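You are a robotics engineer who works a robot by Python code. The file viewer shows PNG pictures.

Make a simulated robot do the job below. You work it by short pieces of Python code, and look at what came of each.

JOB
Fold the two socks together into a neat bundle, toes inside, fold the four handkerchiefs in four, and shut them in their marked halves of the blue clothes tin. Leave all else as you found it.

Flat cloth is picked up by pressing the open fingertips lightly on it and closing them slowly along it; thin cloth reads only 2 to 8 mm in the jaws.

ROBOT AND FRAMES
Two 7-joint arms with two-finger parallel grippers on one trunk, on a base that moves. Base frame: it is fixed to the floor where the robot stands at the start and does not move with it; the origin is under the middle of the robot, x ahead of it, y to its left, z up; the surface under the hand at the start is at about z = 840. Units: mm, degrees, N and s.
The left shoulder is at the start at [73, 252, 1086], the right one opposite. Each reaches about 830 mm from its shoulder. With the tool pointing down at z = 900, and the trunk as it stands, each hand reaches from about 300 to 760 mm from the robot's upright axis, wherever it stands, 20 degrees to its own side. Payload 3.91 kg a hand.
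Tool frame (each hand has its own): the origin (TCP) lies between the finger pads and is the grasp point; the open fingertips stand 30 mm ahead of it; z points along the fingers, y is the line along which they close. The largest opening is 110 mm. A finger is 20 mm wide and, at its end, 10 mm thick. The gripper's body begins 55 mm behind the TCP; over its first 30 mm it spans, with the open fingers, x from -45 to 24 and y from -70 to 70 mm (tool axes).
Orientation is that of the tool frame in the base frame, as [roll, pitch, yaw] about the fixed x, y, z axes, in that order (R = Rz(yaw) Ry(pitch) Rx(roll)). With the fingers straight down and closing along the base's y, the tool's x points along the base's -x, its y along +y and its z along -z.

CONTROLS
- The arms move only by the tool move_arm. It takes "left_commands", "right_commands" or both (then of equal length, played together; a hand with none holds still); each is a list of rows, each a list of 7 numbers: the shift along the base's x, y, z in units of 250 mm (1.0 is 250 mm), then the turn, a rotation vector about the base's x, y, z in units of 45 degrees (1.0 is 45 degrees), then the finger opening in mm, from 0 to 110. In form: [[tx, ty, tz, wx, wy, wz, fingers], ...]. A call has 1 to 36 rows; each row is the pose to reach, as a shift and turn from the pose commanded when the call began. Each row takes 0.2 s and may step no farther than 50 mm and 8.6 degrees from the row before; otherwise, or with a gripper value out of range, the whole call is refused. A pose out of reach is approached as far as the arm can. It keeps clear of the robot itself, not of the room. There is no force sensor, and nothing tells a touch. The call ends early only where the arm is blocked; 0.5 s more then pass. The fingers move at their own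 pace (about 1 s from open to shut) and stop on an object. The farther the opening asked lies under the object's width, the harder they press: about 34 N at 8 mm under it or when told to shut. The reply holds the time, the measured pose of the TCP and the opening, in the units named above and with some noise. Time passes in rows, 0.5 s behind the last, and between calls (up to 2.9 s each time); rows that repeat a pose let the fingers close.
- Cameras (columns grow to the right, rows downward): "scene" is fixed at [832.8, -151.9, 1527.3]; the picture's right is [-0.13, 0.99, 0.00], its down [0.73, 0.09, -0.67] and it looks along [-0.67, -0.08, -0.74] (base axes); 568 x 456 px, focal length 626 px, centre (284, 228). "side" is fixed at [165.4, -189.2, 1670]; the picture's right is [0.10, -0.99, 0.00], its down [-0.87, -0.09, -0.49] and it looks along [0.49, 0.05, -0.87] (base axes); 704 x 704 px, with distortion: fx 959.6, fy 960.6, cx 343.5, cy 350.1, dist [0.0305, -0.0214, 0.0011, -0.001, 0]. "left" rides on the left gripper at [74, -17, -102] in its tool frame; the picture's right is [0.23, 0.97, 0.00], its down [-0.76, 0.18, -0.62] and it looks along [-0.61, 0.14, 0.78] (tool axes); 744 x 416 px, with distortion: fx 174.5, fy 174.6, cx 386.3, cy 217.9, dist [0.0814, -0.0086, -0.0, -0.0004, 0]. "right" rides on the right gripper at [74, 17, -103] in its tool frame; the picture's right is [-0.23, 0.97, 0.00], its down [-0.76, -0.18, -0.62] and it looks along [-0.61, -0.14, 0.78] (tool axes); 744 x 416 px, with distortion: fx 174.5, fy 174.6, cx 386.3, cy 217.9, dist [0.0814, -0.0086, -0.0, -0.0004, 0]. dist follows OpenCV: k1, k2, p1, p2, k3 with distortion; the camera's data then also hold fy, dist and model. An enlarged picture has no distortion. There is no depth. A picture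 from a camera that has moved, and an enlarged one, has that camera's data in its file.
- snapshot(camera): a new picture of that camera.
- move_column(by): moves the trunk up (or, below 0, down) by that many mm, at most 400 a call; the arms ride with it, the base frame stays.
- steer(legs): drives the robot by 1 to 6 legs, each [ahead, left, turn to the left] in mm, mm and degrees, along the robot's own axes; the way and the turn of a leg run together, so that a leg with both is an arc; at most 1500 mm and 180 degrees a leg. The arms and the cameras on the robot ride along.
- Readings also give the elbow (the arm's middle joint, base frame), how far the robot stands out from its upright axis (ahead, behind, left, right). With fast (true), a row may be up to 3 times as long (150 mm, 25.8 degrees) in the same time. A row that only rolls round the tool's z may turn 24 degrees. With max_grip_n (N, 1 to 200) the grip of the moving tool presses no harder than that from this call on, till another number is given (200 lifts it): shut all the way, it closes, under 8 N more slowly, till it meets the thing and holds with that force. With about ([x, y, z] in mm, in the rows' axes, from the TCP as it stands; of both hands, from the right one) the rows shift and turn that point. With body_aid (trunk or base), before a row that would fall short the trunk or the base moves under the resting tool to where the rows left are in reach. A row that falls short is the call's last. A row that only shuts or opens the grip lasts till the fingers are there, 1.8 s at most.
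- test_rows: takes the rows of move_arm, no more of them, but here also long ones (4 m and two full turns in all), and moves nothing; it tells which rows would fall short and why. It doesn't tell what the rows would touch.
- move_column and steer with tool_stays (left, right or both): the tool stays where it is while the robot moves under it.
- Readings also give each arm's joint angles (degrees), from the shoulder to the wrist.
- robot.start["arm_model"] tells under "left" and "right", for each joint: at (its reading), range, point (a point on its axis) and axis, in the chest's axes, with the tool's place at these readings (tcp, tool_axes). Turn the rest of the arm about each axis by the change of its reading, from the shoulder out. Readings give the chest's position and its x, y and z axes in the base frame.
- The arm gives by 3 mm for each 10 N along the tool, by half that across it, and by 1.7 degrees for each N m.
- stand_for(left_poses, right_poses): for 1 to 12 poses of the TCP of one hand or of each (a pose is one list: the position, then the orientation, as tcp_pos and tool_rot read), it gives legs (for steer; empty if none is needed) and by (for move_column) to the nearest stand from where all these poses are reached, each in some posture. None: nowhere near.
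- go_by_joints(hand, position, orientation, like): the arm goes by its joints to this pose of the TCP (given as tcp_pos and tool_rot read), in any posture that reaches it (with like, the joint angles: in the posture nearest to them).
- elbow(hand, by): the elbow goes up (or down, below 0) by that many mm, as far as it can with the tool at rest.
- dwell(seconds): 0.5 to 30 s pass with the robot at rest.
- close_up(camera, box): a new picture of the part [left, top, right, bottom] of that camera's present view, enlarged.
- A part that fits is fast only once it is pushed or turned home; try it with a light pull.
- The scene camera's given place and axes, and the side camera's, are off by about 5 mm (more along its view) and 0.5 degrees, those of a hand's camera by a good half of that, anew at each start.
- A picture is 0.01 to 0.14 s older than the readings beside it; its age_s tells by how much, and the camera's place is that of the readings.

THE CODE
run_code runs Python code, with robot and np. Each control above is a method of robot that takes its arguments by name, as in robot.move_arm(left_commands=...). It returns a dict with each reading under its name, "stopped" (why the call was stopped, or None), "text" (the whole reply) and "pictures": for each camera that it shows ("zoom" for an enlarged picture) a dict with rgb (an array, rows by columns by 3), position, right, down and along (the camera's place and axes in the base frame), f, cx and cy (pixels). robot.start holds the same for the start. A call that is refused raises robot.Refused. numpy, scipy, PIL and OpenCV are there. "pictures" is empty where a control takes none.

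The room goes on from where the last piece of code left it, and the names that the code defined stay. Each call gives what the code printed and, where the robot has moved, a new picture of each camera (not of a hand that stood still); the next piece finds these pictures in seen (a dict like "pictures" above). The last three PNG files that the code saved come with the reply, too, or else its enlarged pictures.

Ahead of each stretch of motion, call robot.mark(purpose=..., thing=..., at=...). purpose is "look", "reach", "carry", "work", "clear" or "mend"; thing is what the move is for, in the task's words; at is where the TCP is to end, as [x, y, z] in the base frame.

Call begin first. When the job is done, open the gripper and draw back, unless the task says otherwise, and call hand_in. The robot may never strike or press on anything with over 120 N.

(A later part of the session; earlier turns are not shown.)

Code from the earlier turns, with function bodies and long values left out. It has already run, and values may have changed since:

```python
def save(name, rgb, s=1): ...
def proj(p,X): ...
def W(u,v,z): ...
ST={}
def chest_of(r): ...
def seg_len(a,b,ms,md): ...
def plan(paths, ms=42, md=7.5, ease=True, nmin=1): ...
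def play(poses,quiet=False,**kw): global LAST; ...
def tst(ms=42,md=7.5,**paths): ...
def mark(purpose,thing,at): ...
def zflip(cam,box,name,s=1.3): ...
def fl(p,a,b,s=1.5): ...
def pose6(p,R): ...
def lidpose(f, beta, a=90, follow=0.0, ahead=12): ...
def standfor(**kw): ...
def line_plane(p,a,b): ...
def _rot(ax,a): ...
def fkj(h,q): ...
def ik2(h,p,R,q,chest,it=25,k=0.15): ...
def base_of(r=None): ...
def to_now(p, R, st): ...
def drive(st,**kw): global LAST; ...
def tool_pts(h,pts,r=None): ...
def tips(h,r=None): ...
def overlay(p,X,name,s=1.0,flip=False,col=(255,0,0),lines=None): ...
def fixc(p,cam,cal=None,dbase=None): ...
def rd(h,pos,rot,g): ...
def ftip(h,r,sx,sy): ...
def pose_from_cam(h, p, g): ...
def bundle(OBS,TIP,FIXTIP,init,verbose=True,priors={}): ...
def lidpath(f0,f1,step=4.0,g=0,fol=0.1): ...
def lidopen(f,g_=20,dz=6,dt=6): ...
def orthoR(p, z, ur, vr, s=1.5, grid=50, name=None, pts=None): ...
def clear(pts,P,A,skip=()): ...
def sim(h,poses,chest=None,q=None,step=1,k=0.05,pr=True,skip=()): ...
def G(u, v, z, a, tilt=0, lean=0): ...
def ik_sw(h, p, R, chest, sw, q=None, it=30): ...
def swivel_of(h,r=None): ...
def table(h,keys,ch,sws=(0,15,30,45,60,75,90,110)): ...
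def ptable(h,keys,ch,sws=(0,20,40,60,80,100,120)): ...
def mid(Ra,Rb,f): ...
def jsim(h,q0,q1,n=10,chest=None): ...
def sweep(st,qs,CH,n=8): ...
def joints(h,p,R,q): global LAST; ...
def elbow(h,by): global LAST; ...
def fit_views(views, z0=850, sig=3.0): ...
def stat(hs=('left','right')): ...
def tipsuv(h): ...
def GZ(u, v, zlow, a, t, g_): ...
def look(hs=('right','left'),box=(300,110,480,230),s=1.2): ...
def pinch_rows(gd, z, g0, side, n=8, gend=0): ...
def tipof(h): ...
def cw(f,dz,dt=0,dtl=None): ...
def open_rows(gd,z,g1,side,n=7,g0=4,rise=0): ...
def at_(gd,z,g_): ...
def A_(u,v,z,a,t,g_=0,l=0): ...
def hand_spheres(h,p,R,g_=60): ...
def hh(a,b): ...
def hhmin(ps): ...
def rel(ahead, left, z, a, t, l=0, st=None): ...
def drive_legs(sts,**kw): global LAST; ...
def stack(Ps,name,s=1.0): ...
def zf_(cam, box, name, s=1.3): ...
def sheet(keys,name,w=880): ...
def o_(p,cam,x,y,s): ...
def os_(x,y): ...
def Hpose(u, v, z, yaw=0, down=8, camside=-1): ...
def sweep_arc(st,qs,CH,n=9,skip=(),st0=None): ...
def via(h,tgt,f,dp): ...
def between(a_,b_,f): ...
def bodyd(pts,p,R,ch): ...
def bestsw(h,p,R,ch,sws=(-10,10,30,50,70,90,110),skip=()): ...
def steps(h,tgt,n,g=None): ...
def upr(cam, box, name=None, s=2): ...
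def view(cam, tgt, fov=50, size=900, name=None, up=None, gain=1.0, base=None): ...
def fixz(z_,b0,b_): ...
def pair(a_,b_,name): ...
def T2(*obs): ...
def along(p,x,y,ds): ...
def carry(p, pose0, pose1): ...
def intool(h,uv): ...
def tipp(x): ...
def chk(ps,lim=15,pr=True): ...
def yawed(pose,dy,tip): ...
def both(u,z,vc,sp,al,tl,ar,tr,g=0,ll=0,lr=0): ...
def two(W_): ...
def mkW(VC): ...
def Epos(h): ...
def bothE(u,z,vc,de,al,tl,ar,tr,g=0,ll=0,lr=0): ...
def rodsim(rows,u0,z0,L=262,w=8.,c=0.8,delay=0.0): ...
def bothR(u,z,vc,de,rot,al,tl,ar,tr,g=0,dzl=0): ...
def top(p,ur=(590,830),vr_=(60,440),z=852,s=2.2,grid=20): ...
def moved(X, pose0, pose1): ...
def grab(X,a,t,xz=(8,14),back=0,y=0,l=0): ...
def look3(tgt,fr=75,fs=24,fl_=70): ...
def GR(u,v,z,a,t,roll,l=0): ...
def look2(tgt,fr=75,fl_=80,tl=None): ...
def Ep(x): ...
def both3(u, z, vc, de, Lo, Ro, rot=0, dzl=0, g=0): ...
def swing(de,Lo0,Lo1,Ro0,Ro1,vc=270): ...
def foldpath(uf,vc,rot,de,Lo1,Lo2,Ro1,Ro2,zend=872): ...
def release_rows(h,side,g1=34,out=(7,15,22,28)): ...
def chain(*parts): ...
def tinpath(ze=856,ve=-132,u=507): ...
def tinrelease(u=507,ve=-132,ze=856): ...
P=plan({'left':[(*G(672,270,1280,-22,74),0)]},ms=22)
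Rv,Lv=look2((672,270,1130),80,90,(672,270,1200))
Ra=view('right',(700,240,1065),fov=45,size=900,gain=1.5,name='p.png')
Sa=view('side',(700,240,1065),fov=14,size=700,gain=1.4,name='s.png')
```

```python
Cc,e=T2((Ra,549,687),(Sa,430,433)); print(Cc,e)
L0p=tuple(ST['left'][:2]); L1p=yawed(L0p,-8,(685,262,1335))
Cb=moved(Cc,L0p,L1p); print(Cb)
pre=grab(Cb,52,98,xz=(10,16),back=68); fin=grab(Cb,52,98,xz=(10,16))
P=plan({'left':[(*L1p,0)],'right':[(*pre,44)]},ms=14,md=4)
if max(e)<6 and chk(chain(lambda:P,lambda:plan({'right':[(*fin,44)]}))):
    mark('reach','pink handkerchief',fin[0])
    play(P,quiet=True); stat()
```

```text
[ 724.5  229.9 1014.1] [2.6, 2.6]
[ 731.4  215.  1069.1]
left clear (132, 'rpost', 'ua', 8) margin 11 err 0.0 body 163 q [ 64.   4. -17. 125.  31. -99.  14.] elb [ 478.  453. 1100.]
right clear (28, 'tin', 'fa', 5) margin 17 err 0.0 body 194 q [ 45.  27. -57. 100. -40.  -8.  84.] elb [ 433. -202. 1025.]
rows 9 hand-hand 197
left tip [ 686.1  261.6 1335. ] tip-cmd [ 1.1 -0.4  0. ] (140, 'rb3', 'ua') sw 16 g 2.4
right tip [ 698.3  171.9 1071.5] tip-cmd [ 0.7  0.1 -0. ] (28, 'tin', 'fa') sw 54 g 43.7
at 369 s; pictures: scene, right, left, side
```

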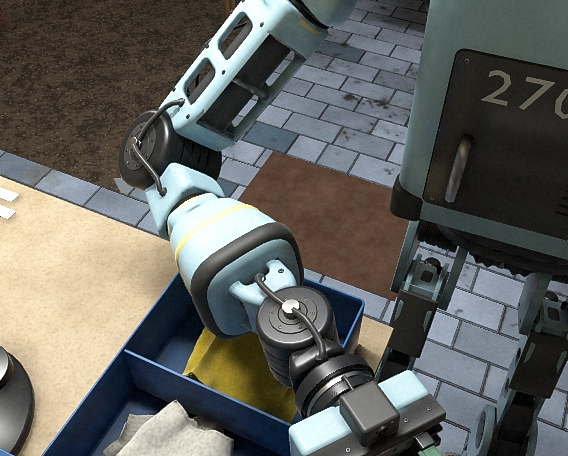

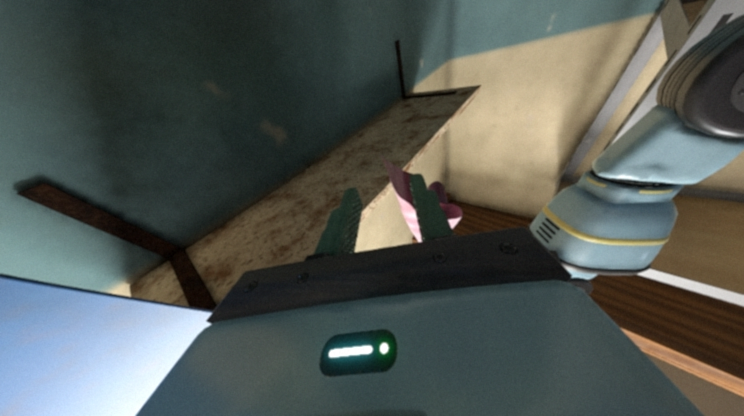

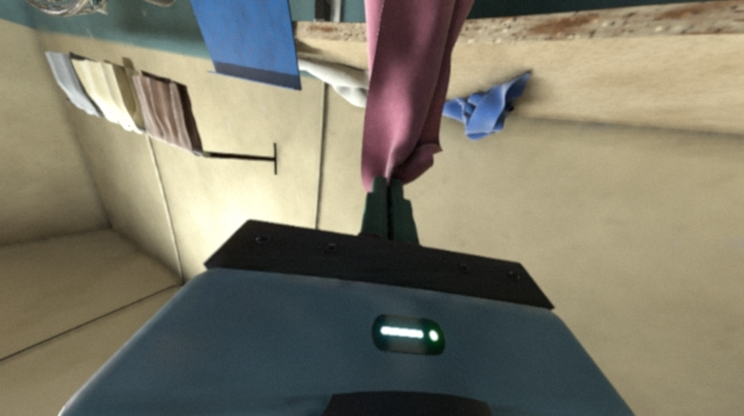

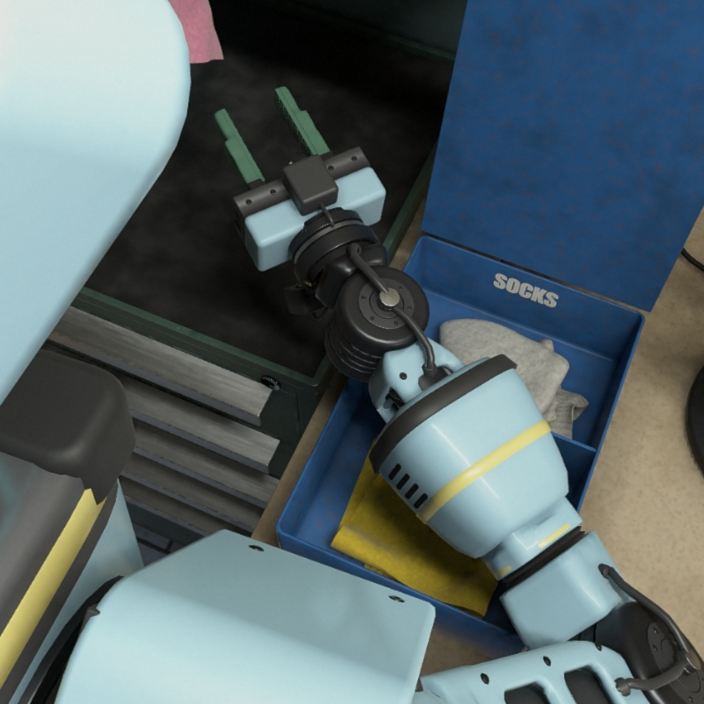

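```python
Rb=view('right',Cb+[0,0,15],fov=45,size=800,gain=1.5); Sb=view('side',Cb+[0,0,15],fov=12,size=800,gain=1.5); pair(Rb,Sb,'p.png')
print(proj(Rb,W(*Cb)[None]),proj(Sb,W(*Cb)[None]))
```

```text
[[399.5 462.7]] [[399.5 447.6]]
at 370 s; pictures: p.png
```

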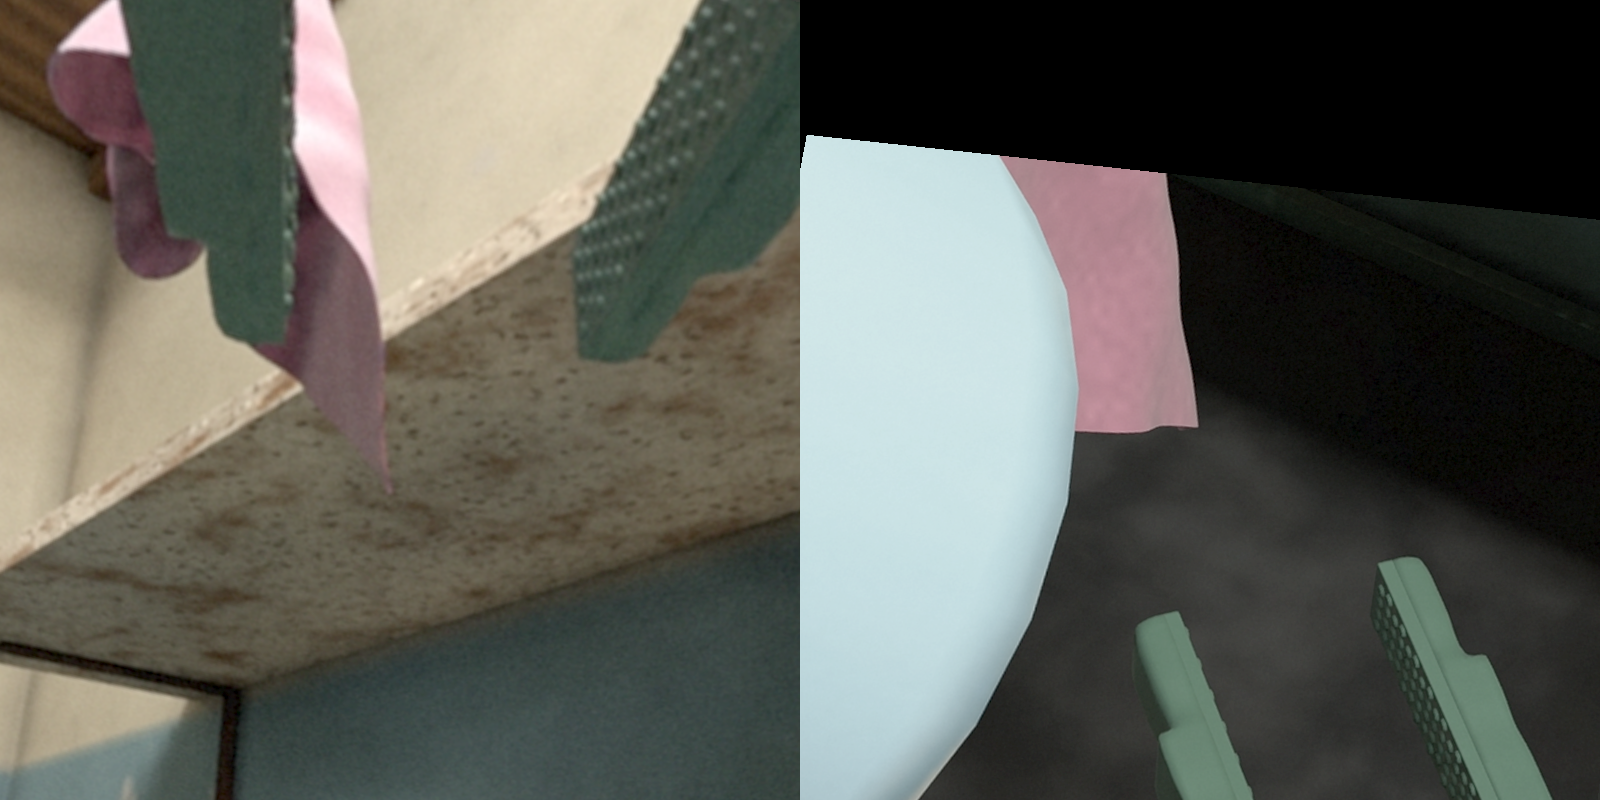

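```python
Rac=carry(Ra,L0p,L1p)
c1=T2((Rb,392,494),(Sb,383,429)); c2=T2((Rb,392,494),(Rac,549,687)); print(c1,c2,intool('right',c1[0]),intool('right',c2[0]))
e2p=T2((Rb,376,285),(Rac,568,515)); e2s=T2((Rb,376,285),(Sb,398,427)); print('e2',e2p,e2s,intool('right',e2s[0]))
e1p=T2((Rb,303,385),(Rac,410,470)); print('e1',e1p,intool('right',e1p[0]))
Ft=T2((Rb,574,250),(Sb,578,563)); print('finger',Ft,intool('right',Ft[0]))
```

```text
(array([ 736.8,  223. , 1066.4]), [0.1, 0.1]) (array([ 739.6,  224.2, 1068.5]), [1.2, 1.2]) [14.   0.7 93.2] [12.3 -0.8 96.1]
e2 (array([ 717.9,  206. , 1103.5]), [1.8, 1.8]) (array([ 712.4,  202.4, 1097.5]), [0.2, 0.2]) [-21.1   7.2  66.5]
e1 (array([ 759.2,  282.1, 1129.8]), [1.8, 1.8]) [-40.4  19.4 161.8]
finger (array([ 713.6,  156.6, 1080.3]), [0.3, 0.3]) [ -9.  -21.9  29.1]
at 370 s; pictures: none, as the robot has not moved
```

```python
def slide_on(h,m_,xz,g=44,ms=20):
    p,R,_=ST[h]; d=np.array([m_[0]-xz[0],m_[1],m_[2]-xz[1]]); fin=p+R.apply(d)
    z1=max(min(d[2]-32,22),2)
    rows=plan({h:[(p+R.apply([d[0],d[1],z1]),R,g),(fin,R,g)]},ms=ms)[h]
    return rows+[(fin,R,28.),(fin,R,12.),(fin,R,0.)]
rows=slide_on('right',(13,2,94.5),(8,17))
if chk({'right':rows}):
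    play({'right':rows},quiet=True,max_grip_n=25); stat(['right'])
Rb=view('right',Cb+[0,0,15],fov=45,size=800,gain=1.5); Sb=view('side',Cb+[0,0,15],fov=12,size=800,gain=1.5); pair(Rb,Sb,'p.png')
```

```text
right clear (22, 'tin', 'ua', 2) margin 35 err 0.0 body 219 q [ 44.  25. -56.  98. -38.  -7.  82.] elb [ 434. -190. 1020.]
rows 8 hand-hand 228
right tip [ 744.8  234.7 1077.6] tip-cmd [1.1 0.7 0.3] (25, 'tin', 'ua') sw 51 g 1.7
at 374 s; pictures: scene, right, side, p.png
```

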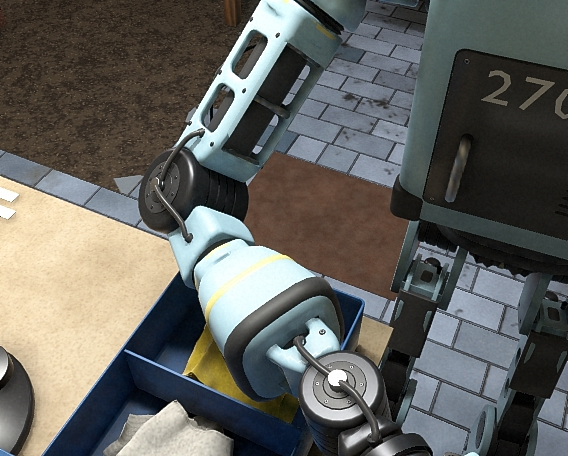

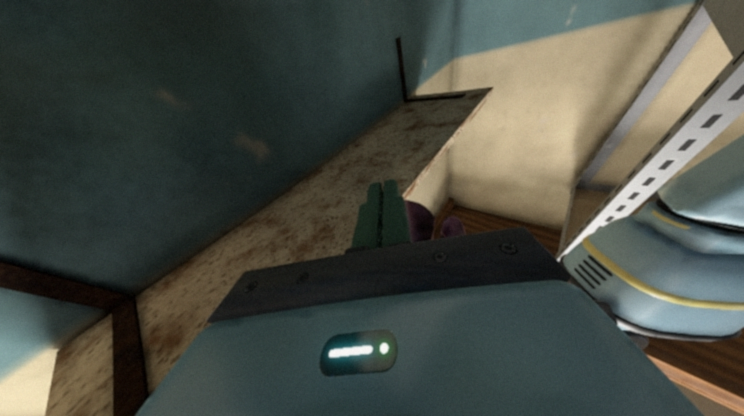

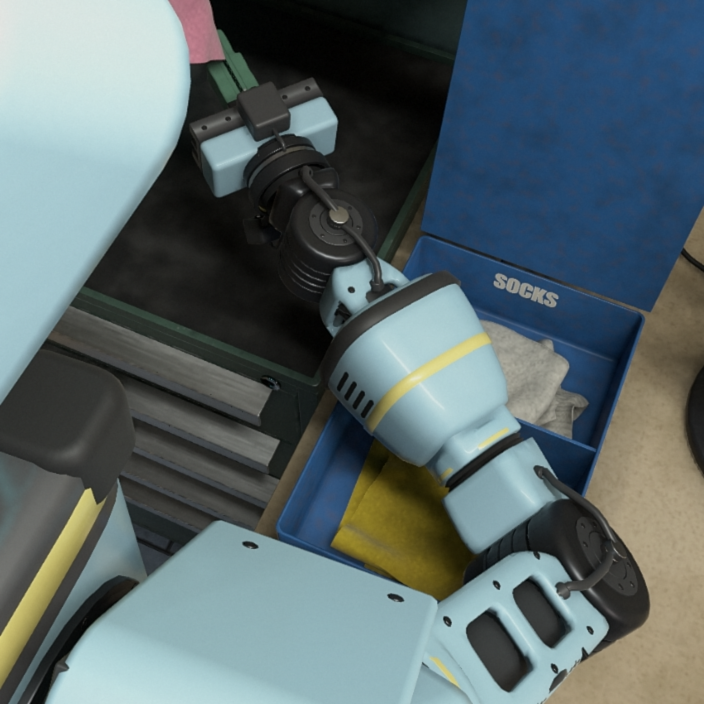

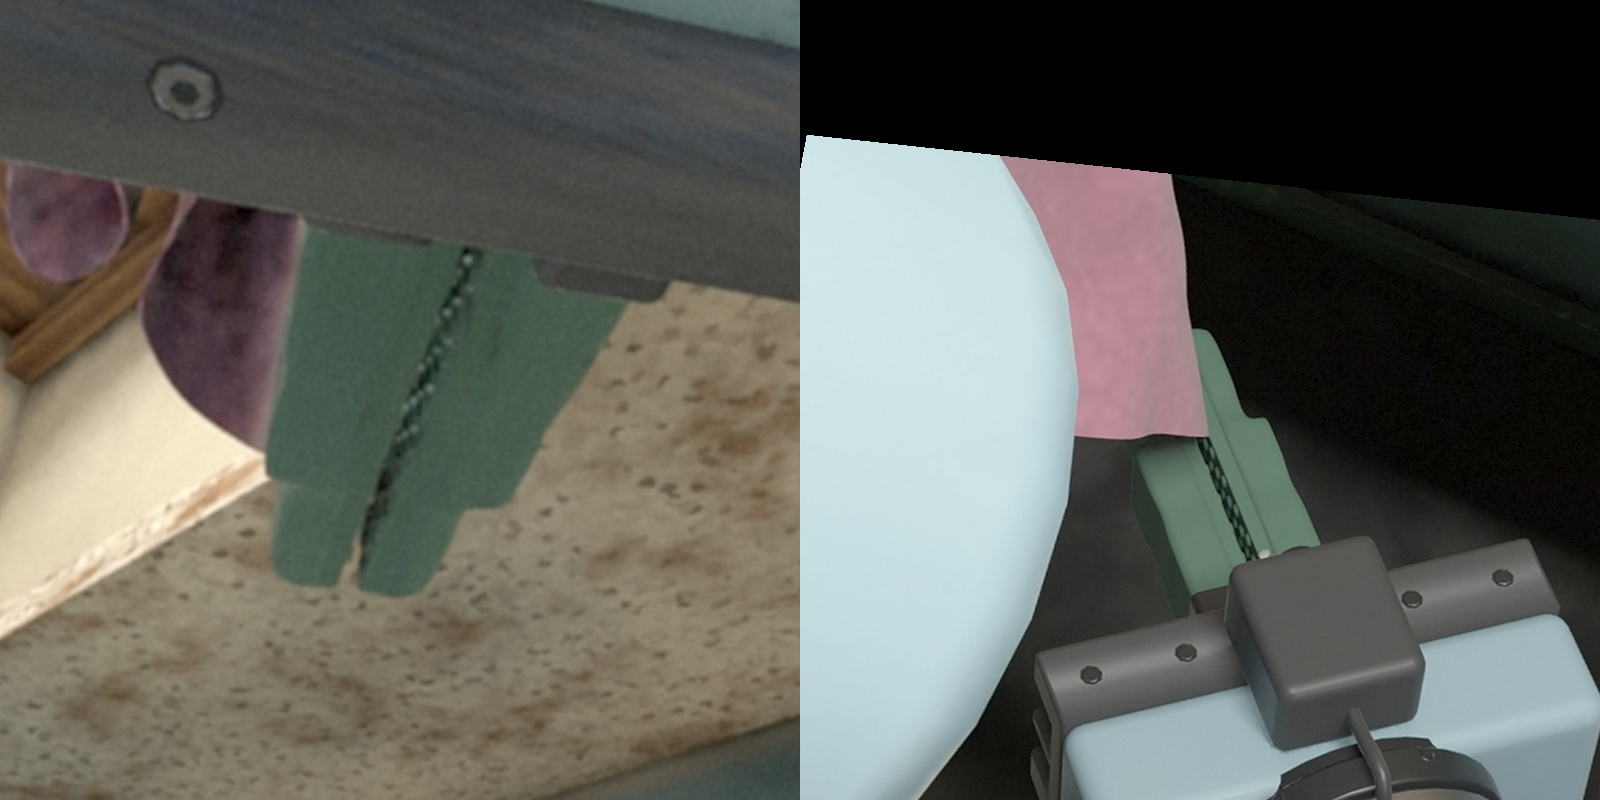

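```python
def handover_to_right(Lw,Rw):
    return chain(lambda:plan({'left':Lw,'right':Rw},ms=28,md=7),
      lambda:{'left':[(*ST['left'][:2],24.),(*ST['left'][:2],44.)]},
      lambda:plan({'left':[(*G(655,395,1140,-48,84),44),(*G(640,385,1075,-50,86),44)],'right':[(*GR(712,215,1260,16,76,-80),0),(*GR(712,225,1270,15,76,-80),0)]},ms=28,md=7))
Lw=[(*G(685,320,1300,-36,76),0),(*G(682,355,1245,-42,80),0),(*G(680,365,1195,-46,82),0)]
Rw=[(*GR(728,205,1130,40,88,-30),0),(*GR(715,195,1200,26,80,-60),0),(*GR(712,205,1245,18,76,-80),0)]
PP=handover_to_right(Lw,Rw)
print([round(np.linalg.norm(tipp(a_)-tipp(b_))) for a_,b_ in zip(PP['left'],PP['right'])])
ok=chk(PP)
```

```text
[258, 244, 231, 221, 213, 203, 189, 179, 172, 169, 165, 163, 167, 171, 171, 171, 181, 202, 224, 237, 254, 262]
left clear (35, 'rpost', 'fa', 18) margin 17 err 0.0 body 146 q [ 13.   9.  15. 118.  80. -72. -51.] elb [242. 481. 935.]
right clear (39, 'tin', 'ua', 0) margin 19 err 0.0 body 179 q [111.  18. -91. 117.  27. -87.  13.] elb [ 546. -136. 1334.]
rows 22 hand-hand 121
at 374 s; pictures: none, as the robot has not moved
```

```python
if ok:
    mark('reach','pink handkerchief',PP['left'][-1][0])
    play(PP,quiet=True); stat()
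```

```text
left tip [ 640.8  384.7 1074.8] tip-cmd [ 0.8 -0.3 -0.2] (39, 'rpost', 'fa') sw 7 g 44.4
right tip [ 713.3  225.5 1271. ] tip-cmd [1.3 0.5 1. ] (113, 'fan', 'ua') sw 100 g 1.7
at 379 s; pictures: scene, right, left, side
```

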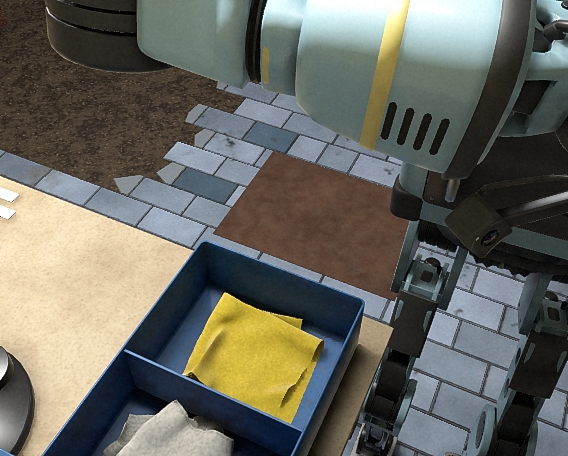

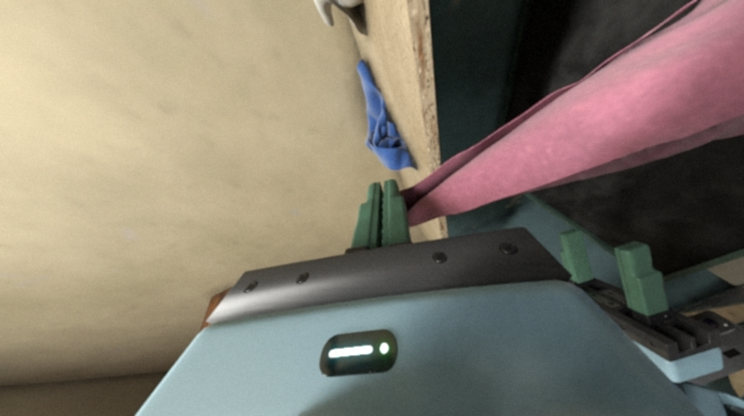

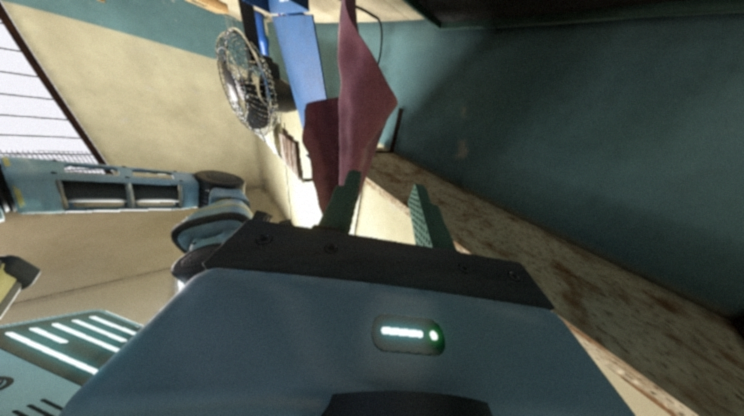

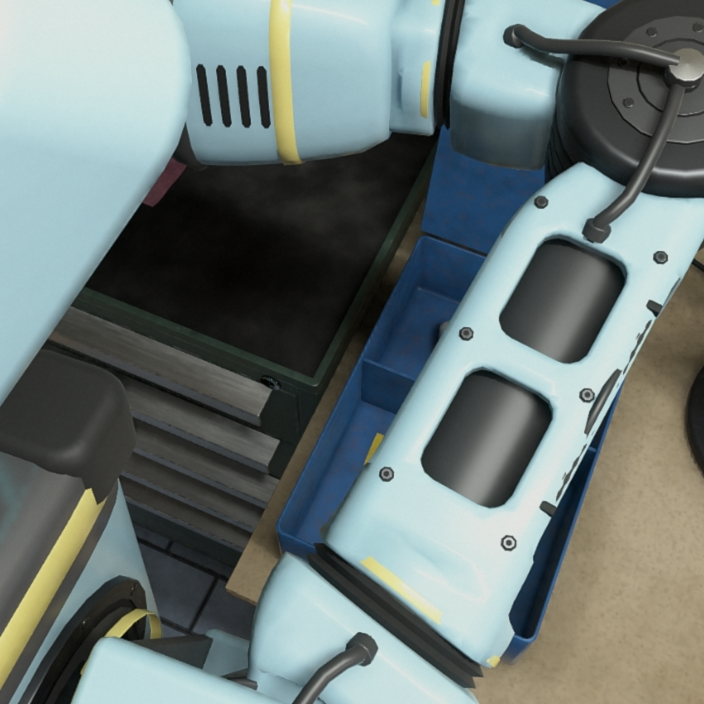

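```python
def look3(tl,tr,ts,fl_=80,fr=80,fs=20):
    L_=view('left',tl,fov=fl_,size=900,gain=1.5); R_=view('right',tr,fov=fr,size=900,gain=1.4); S_=view('side',ts,fov=fs,size=700,gain=1.4)
    pair(L_,R_,'p.png'); save('s.png',S_['rgb']); return L_,R_,S_
Lv,Rv,Sv=look3((712,245,1090),(712,245,1130),(712,235,1050))
```

```text
at 383 s; pictures: p.png, s.png
```

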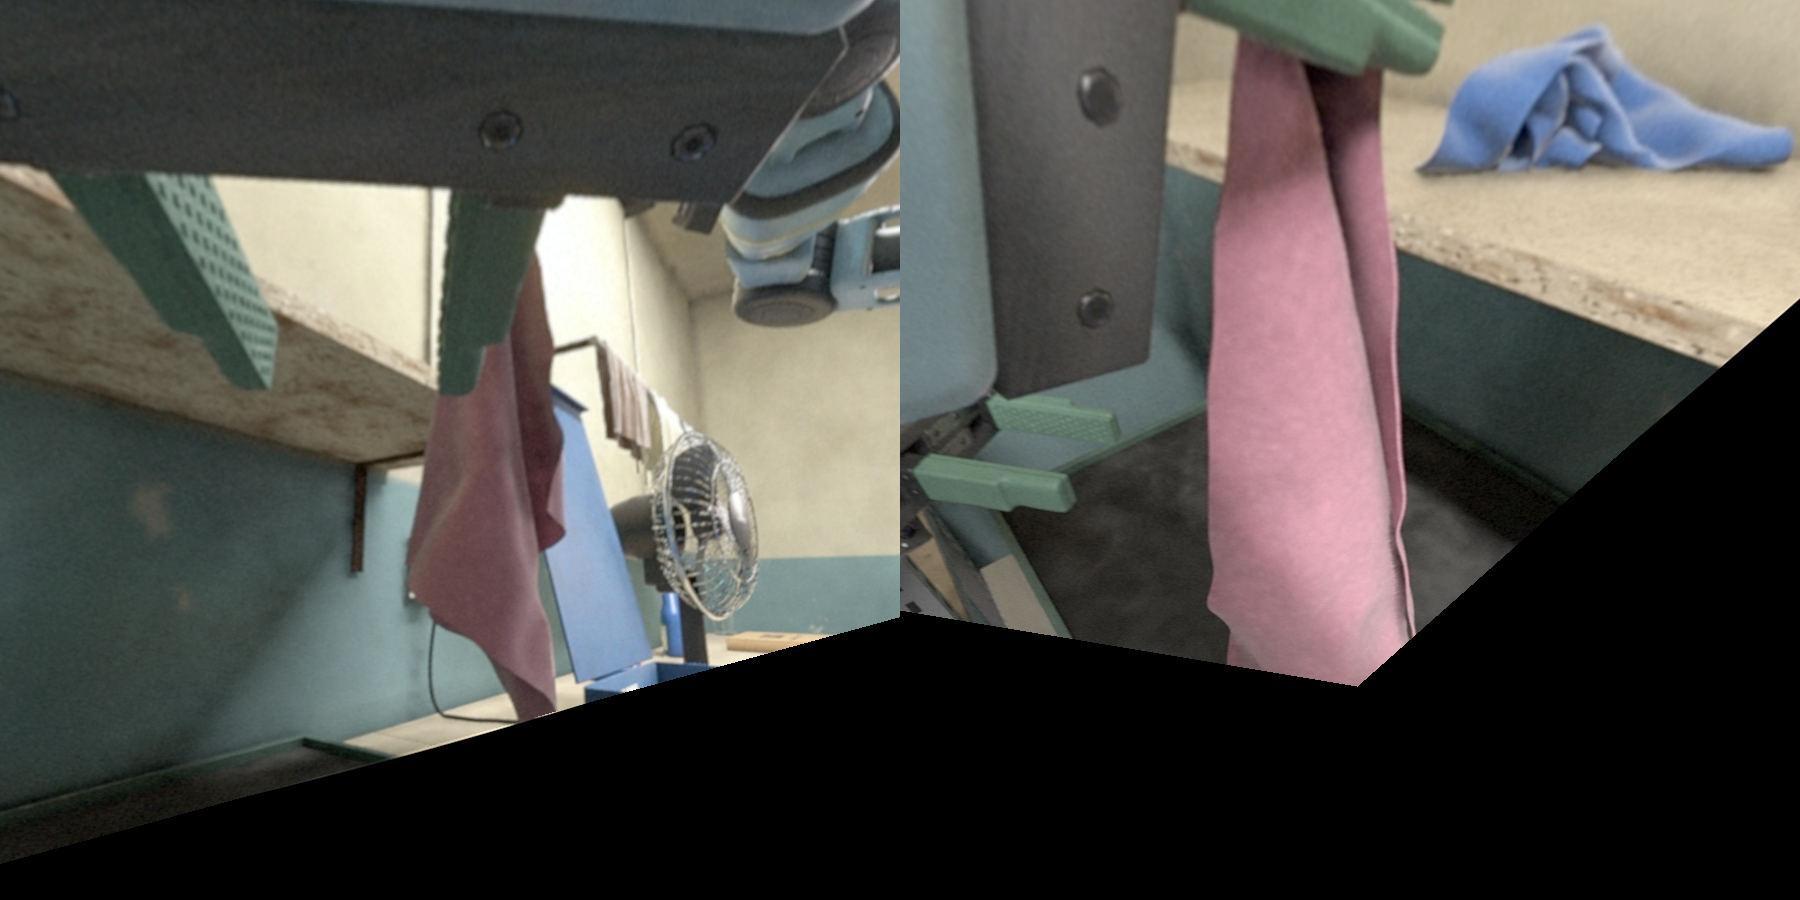

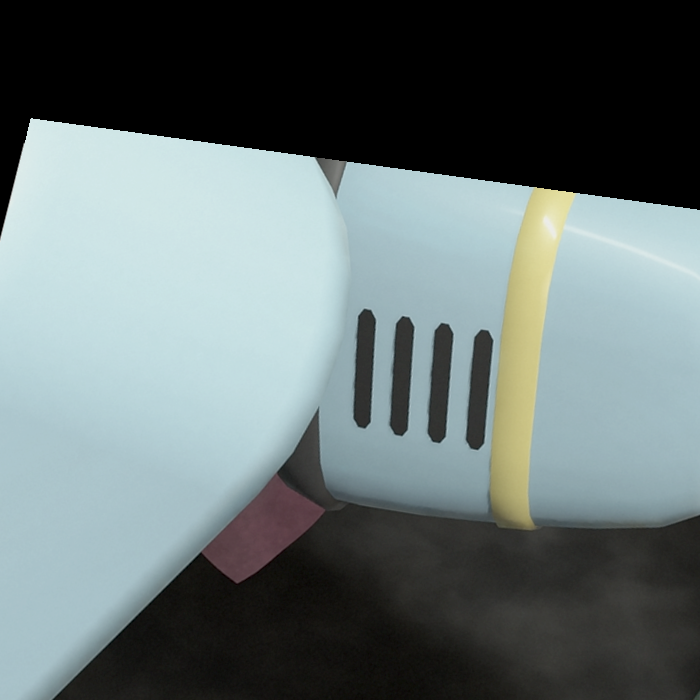

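```python
X,e=T2((Rv,308,603),(Lv,548,515)); print(X,e)
L1=view('left',X,fov=30,size=900,gain=1.7); R1=view('right',X+[0,0,15],fov=36,size=900,gain=1.3); pair(L1,R1,'p.png')
```

```text
[ 644.7  274.4 1046.6] [6.4, 6.4]
at 386 s; pictures: p.png
```

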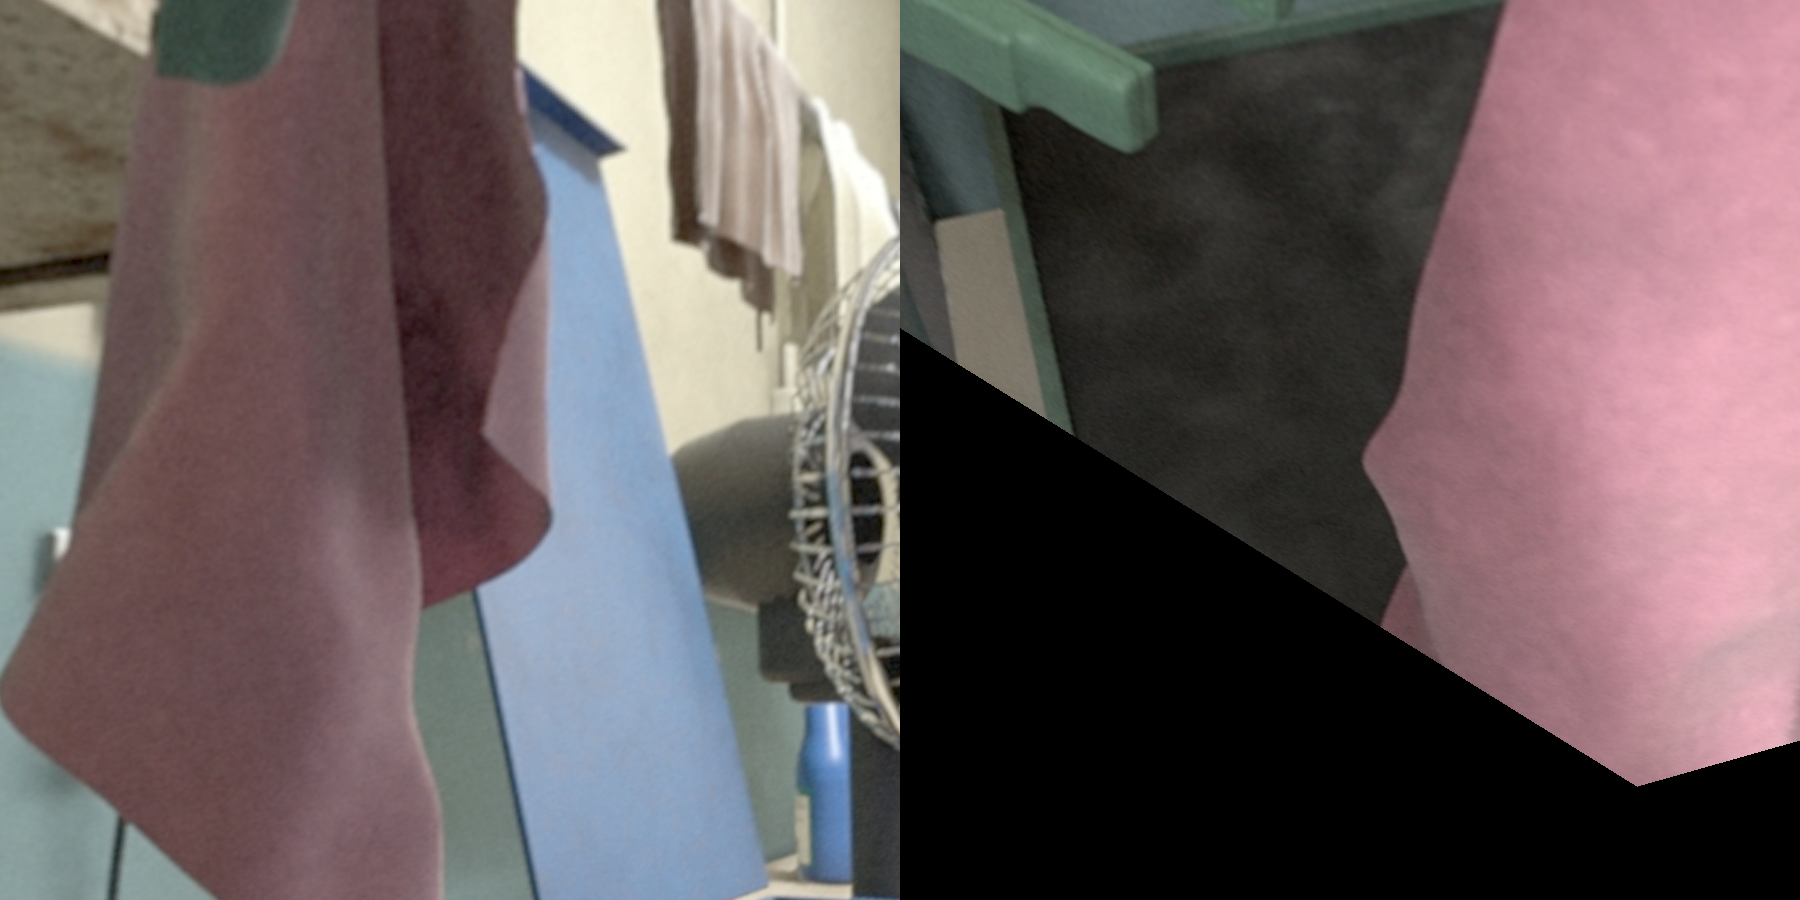

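```python
Ac,e=T2((L1,483,432),(R1,463,460)); print('corner',Ac,e)
for yy in (480,500,520): print('hem',T2((L1,551,yy),(R1,505,560)))
for yy in (200,240,300): print('edge',T2((L1,545 if yy<250 else 520,yy),(R1,503,385)))
for yy in (600,700,800): print('fold',T2((L1,{600:420,700:412,800:438}[yy],yy),(R1,490,610)))
L1b=view('left',X,fov=30,size=900,gain=1.7); R1b=view('right',X+[0,0,15],fov=36,size=900,gain=1.3); pair(L1b,R1b,'p.png')
```

```text
corner [ 644.4  274.3 1051.6] [5.0, 5.0]
hem (array([ 644.9,  252.1, 1047.5]), [6.0, 6.0])
hem (array([ 645. ,  253.5, 1044.6]), [6.6, 6.6])
hem (array([ 645. ,  254.8, 1041.7]), [7.2, 7.2])
edge (array([ 644.5,  255.8, 1092.5]), [7.3, 7.3])
edge (array([ 644.6,  259.1, 1086.3]), [9.1, 9.1])
edge (array([ 646.6,  266.1, 1076.1]), [10.2, 10.2])
fold (array([ 652.1,  261.7, 1024.8]), [3.9, 3.9])
fold (array([ 652.8,  267.5, 1011.2]), [1.5, 1.5])
fold (array([651.2, 271.2, 999.2]), [3.0, 3.0])
at 386 s; pictures: p.png
```

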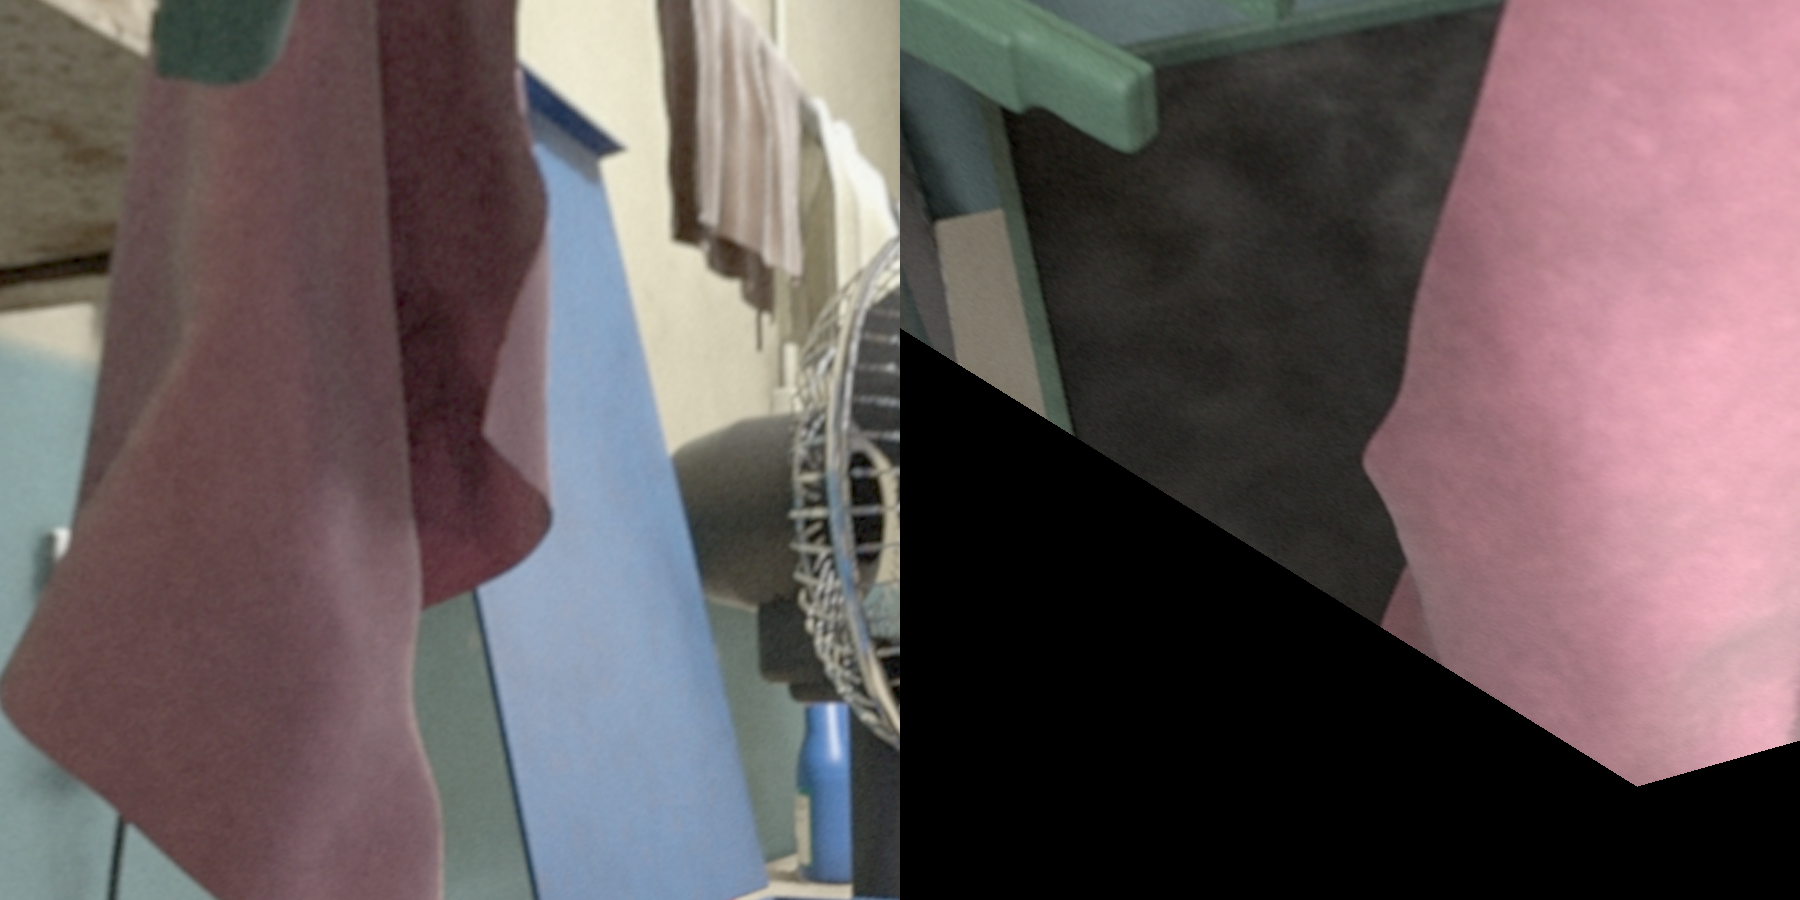

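```python
R0p=tuple(ST['right'][:2])
P=plan({'right':[(*GR(715,225,1280,36,64,-115),0)]},ms=20,md=5)
if chk(P):
    play(P,quiet=True); stat(['right'])
```

```text
right clear (113, 'fan', 'ua', 0) margin 26 err 0.0 body 181 q [125.  28. -99. 114.  52. -52. -39.] elb [ 509. -196. 1394.]
rows 11 hand-hand 204
right tip [ 716.   225.6 1280.1] tip-cmd [1.  0.6 0.1] (152, 'fan', 'ua') sw 107 g 1.7
at 388 s; pictures: scene, right, side
```

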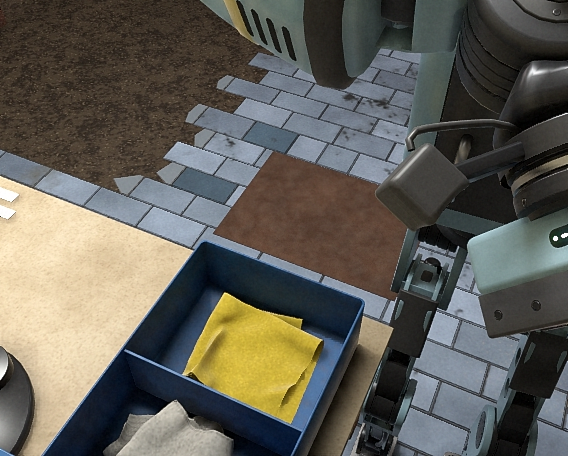

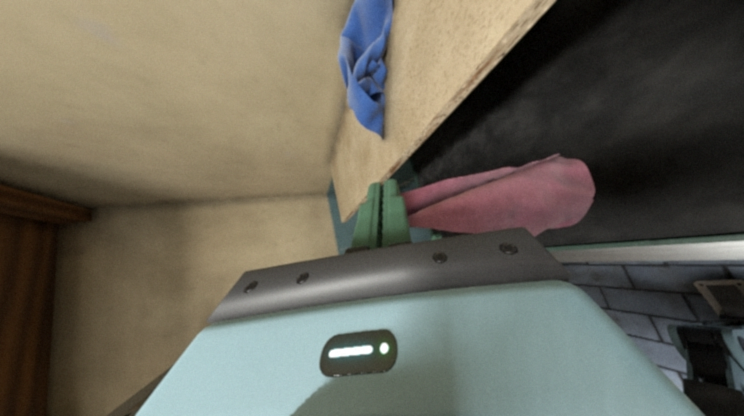

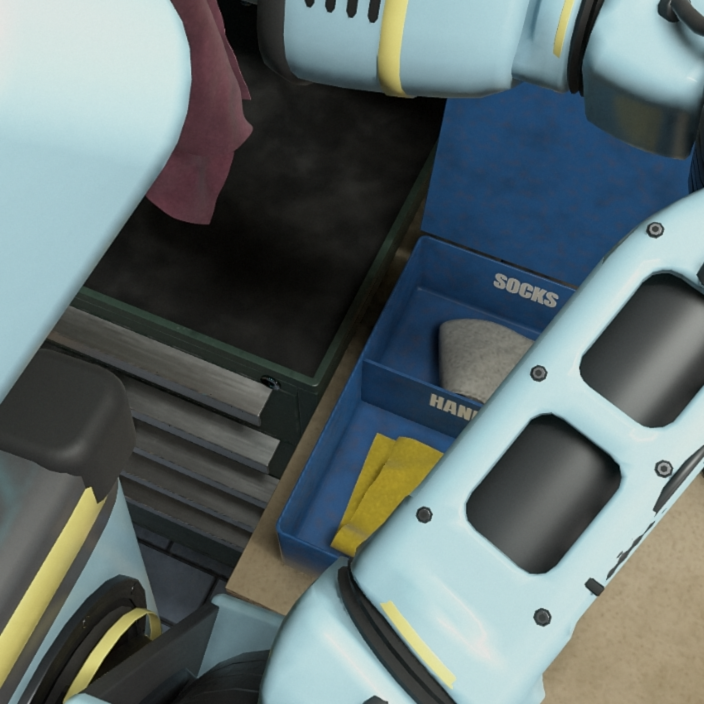

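```python
Lv,Rv,Sv=look3((690,245,1090),(690,245,1130),(690,235,1050),60,80)
```

```text
at 390 s; pictures: p.png, s.png
```

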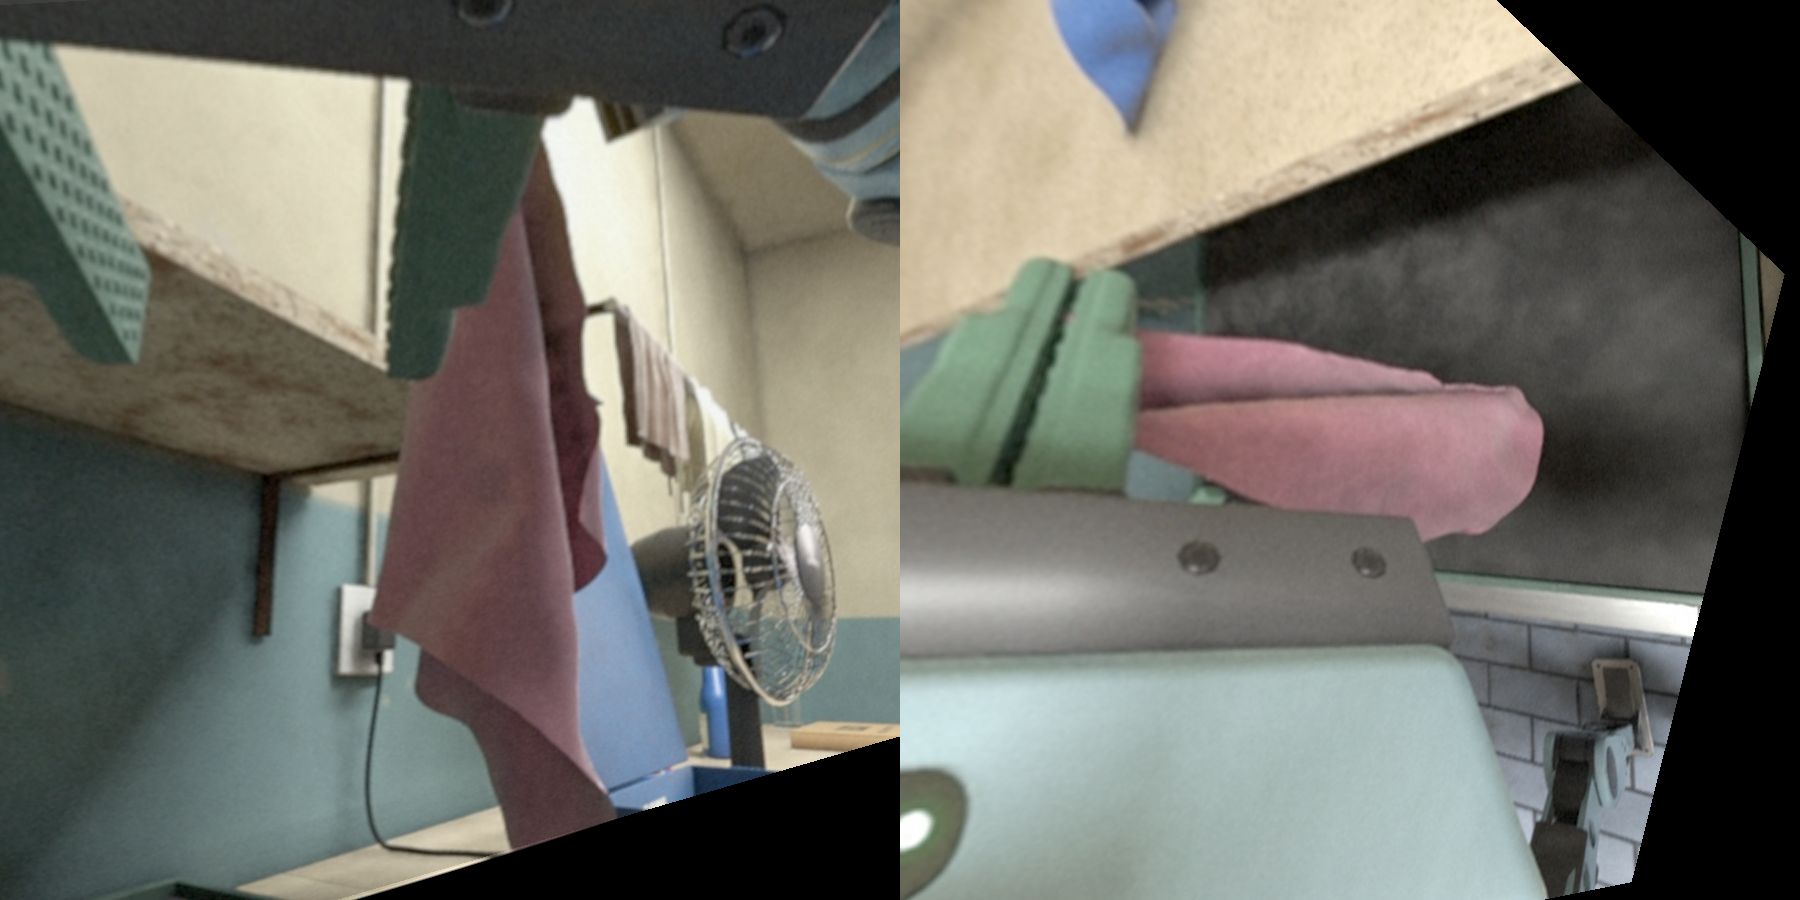

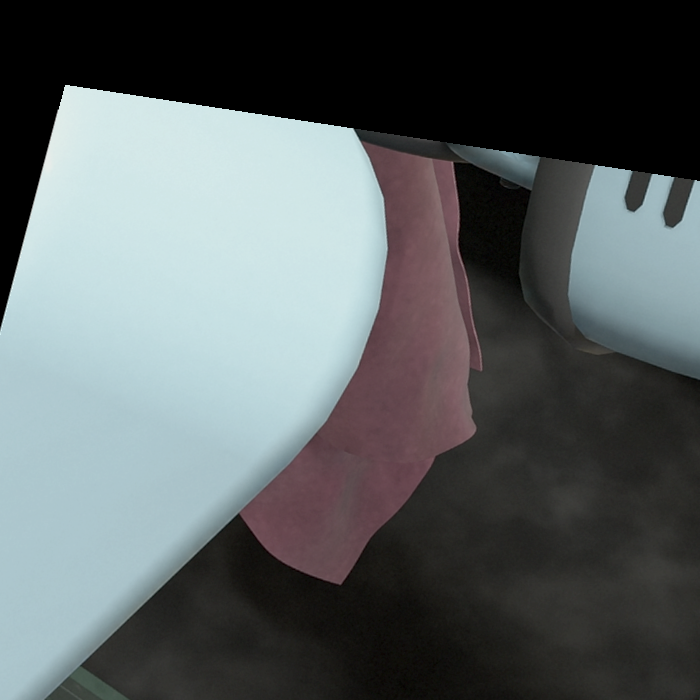

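```python
print(along(Lv,578,518,[200,220,240,260,280]))
print(along(Lv,590,400,[200,220,240,260,280]))
L1=view('left',(640,245,1085),fov=32,size=900,gain=1.9); S1=view('side',(650,235,1070),fov=10,size=900,gain=1.9); pair(L1,S1,'p.png')
```

```text
[array([ 615.,  301., 1047.]), array([ 623.,  283., 1051.]), array([ 631.,  265., 1055.]), array([ 639.,  247., 1058.]), array([ 646.,  229., 1062.])]
[array([ 608.,  306., 1076.]), array([ 615.,  289., 1082.]), array([ 623.,  271., 1089.]), array([ 630.,  254., 1096.]), array([ 637.,  236., 1102.])]
at 390 s; pictures: p.png
```

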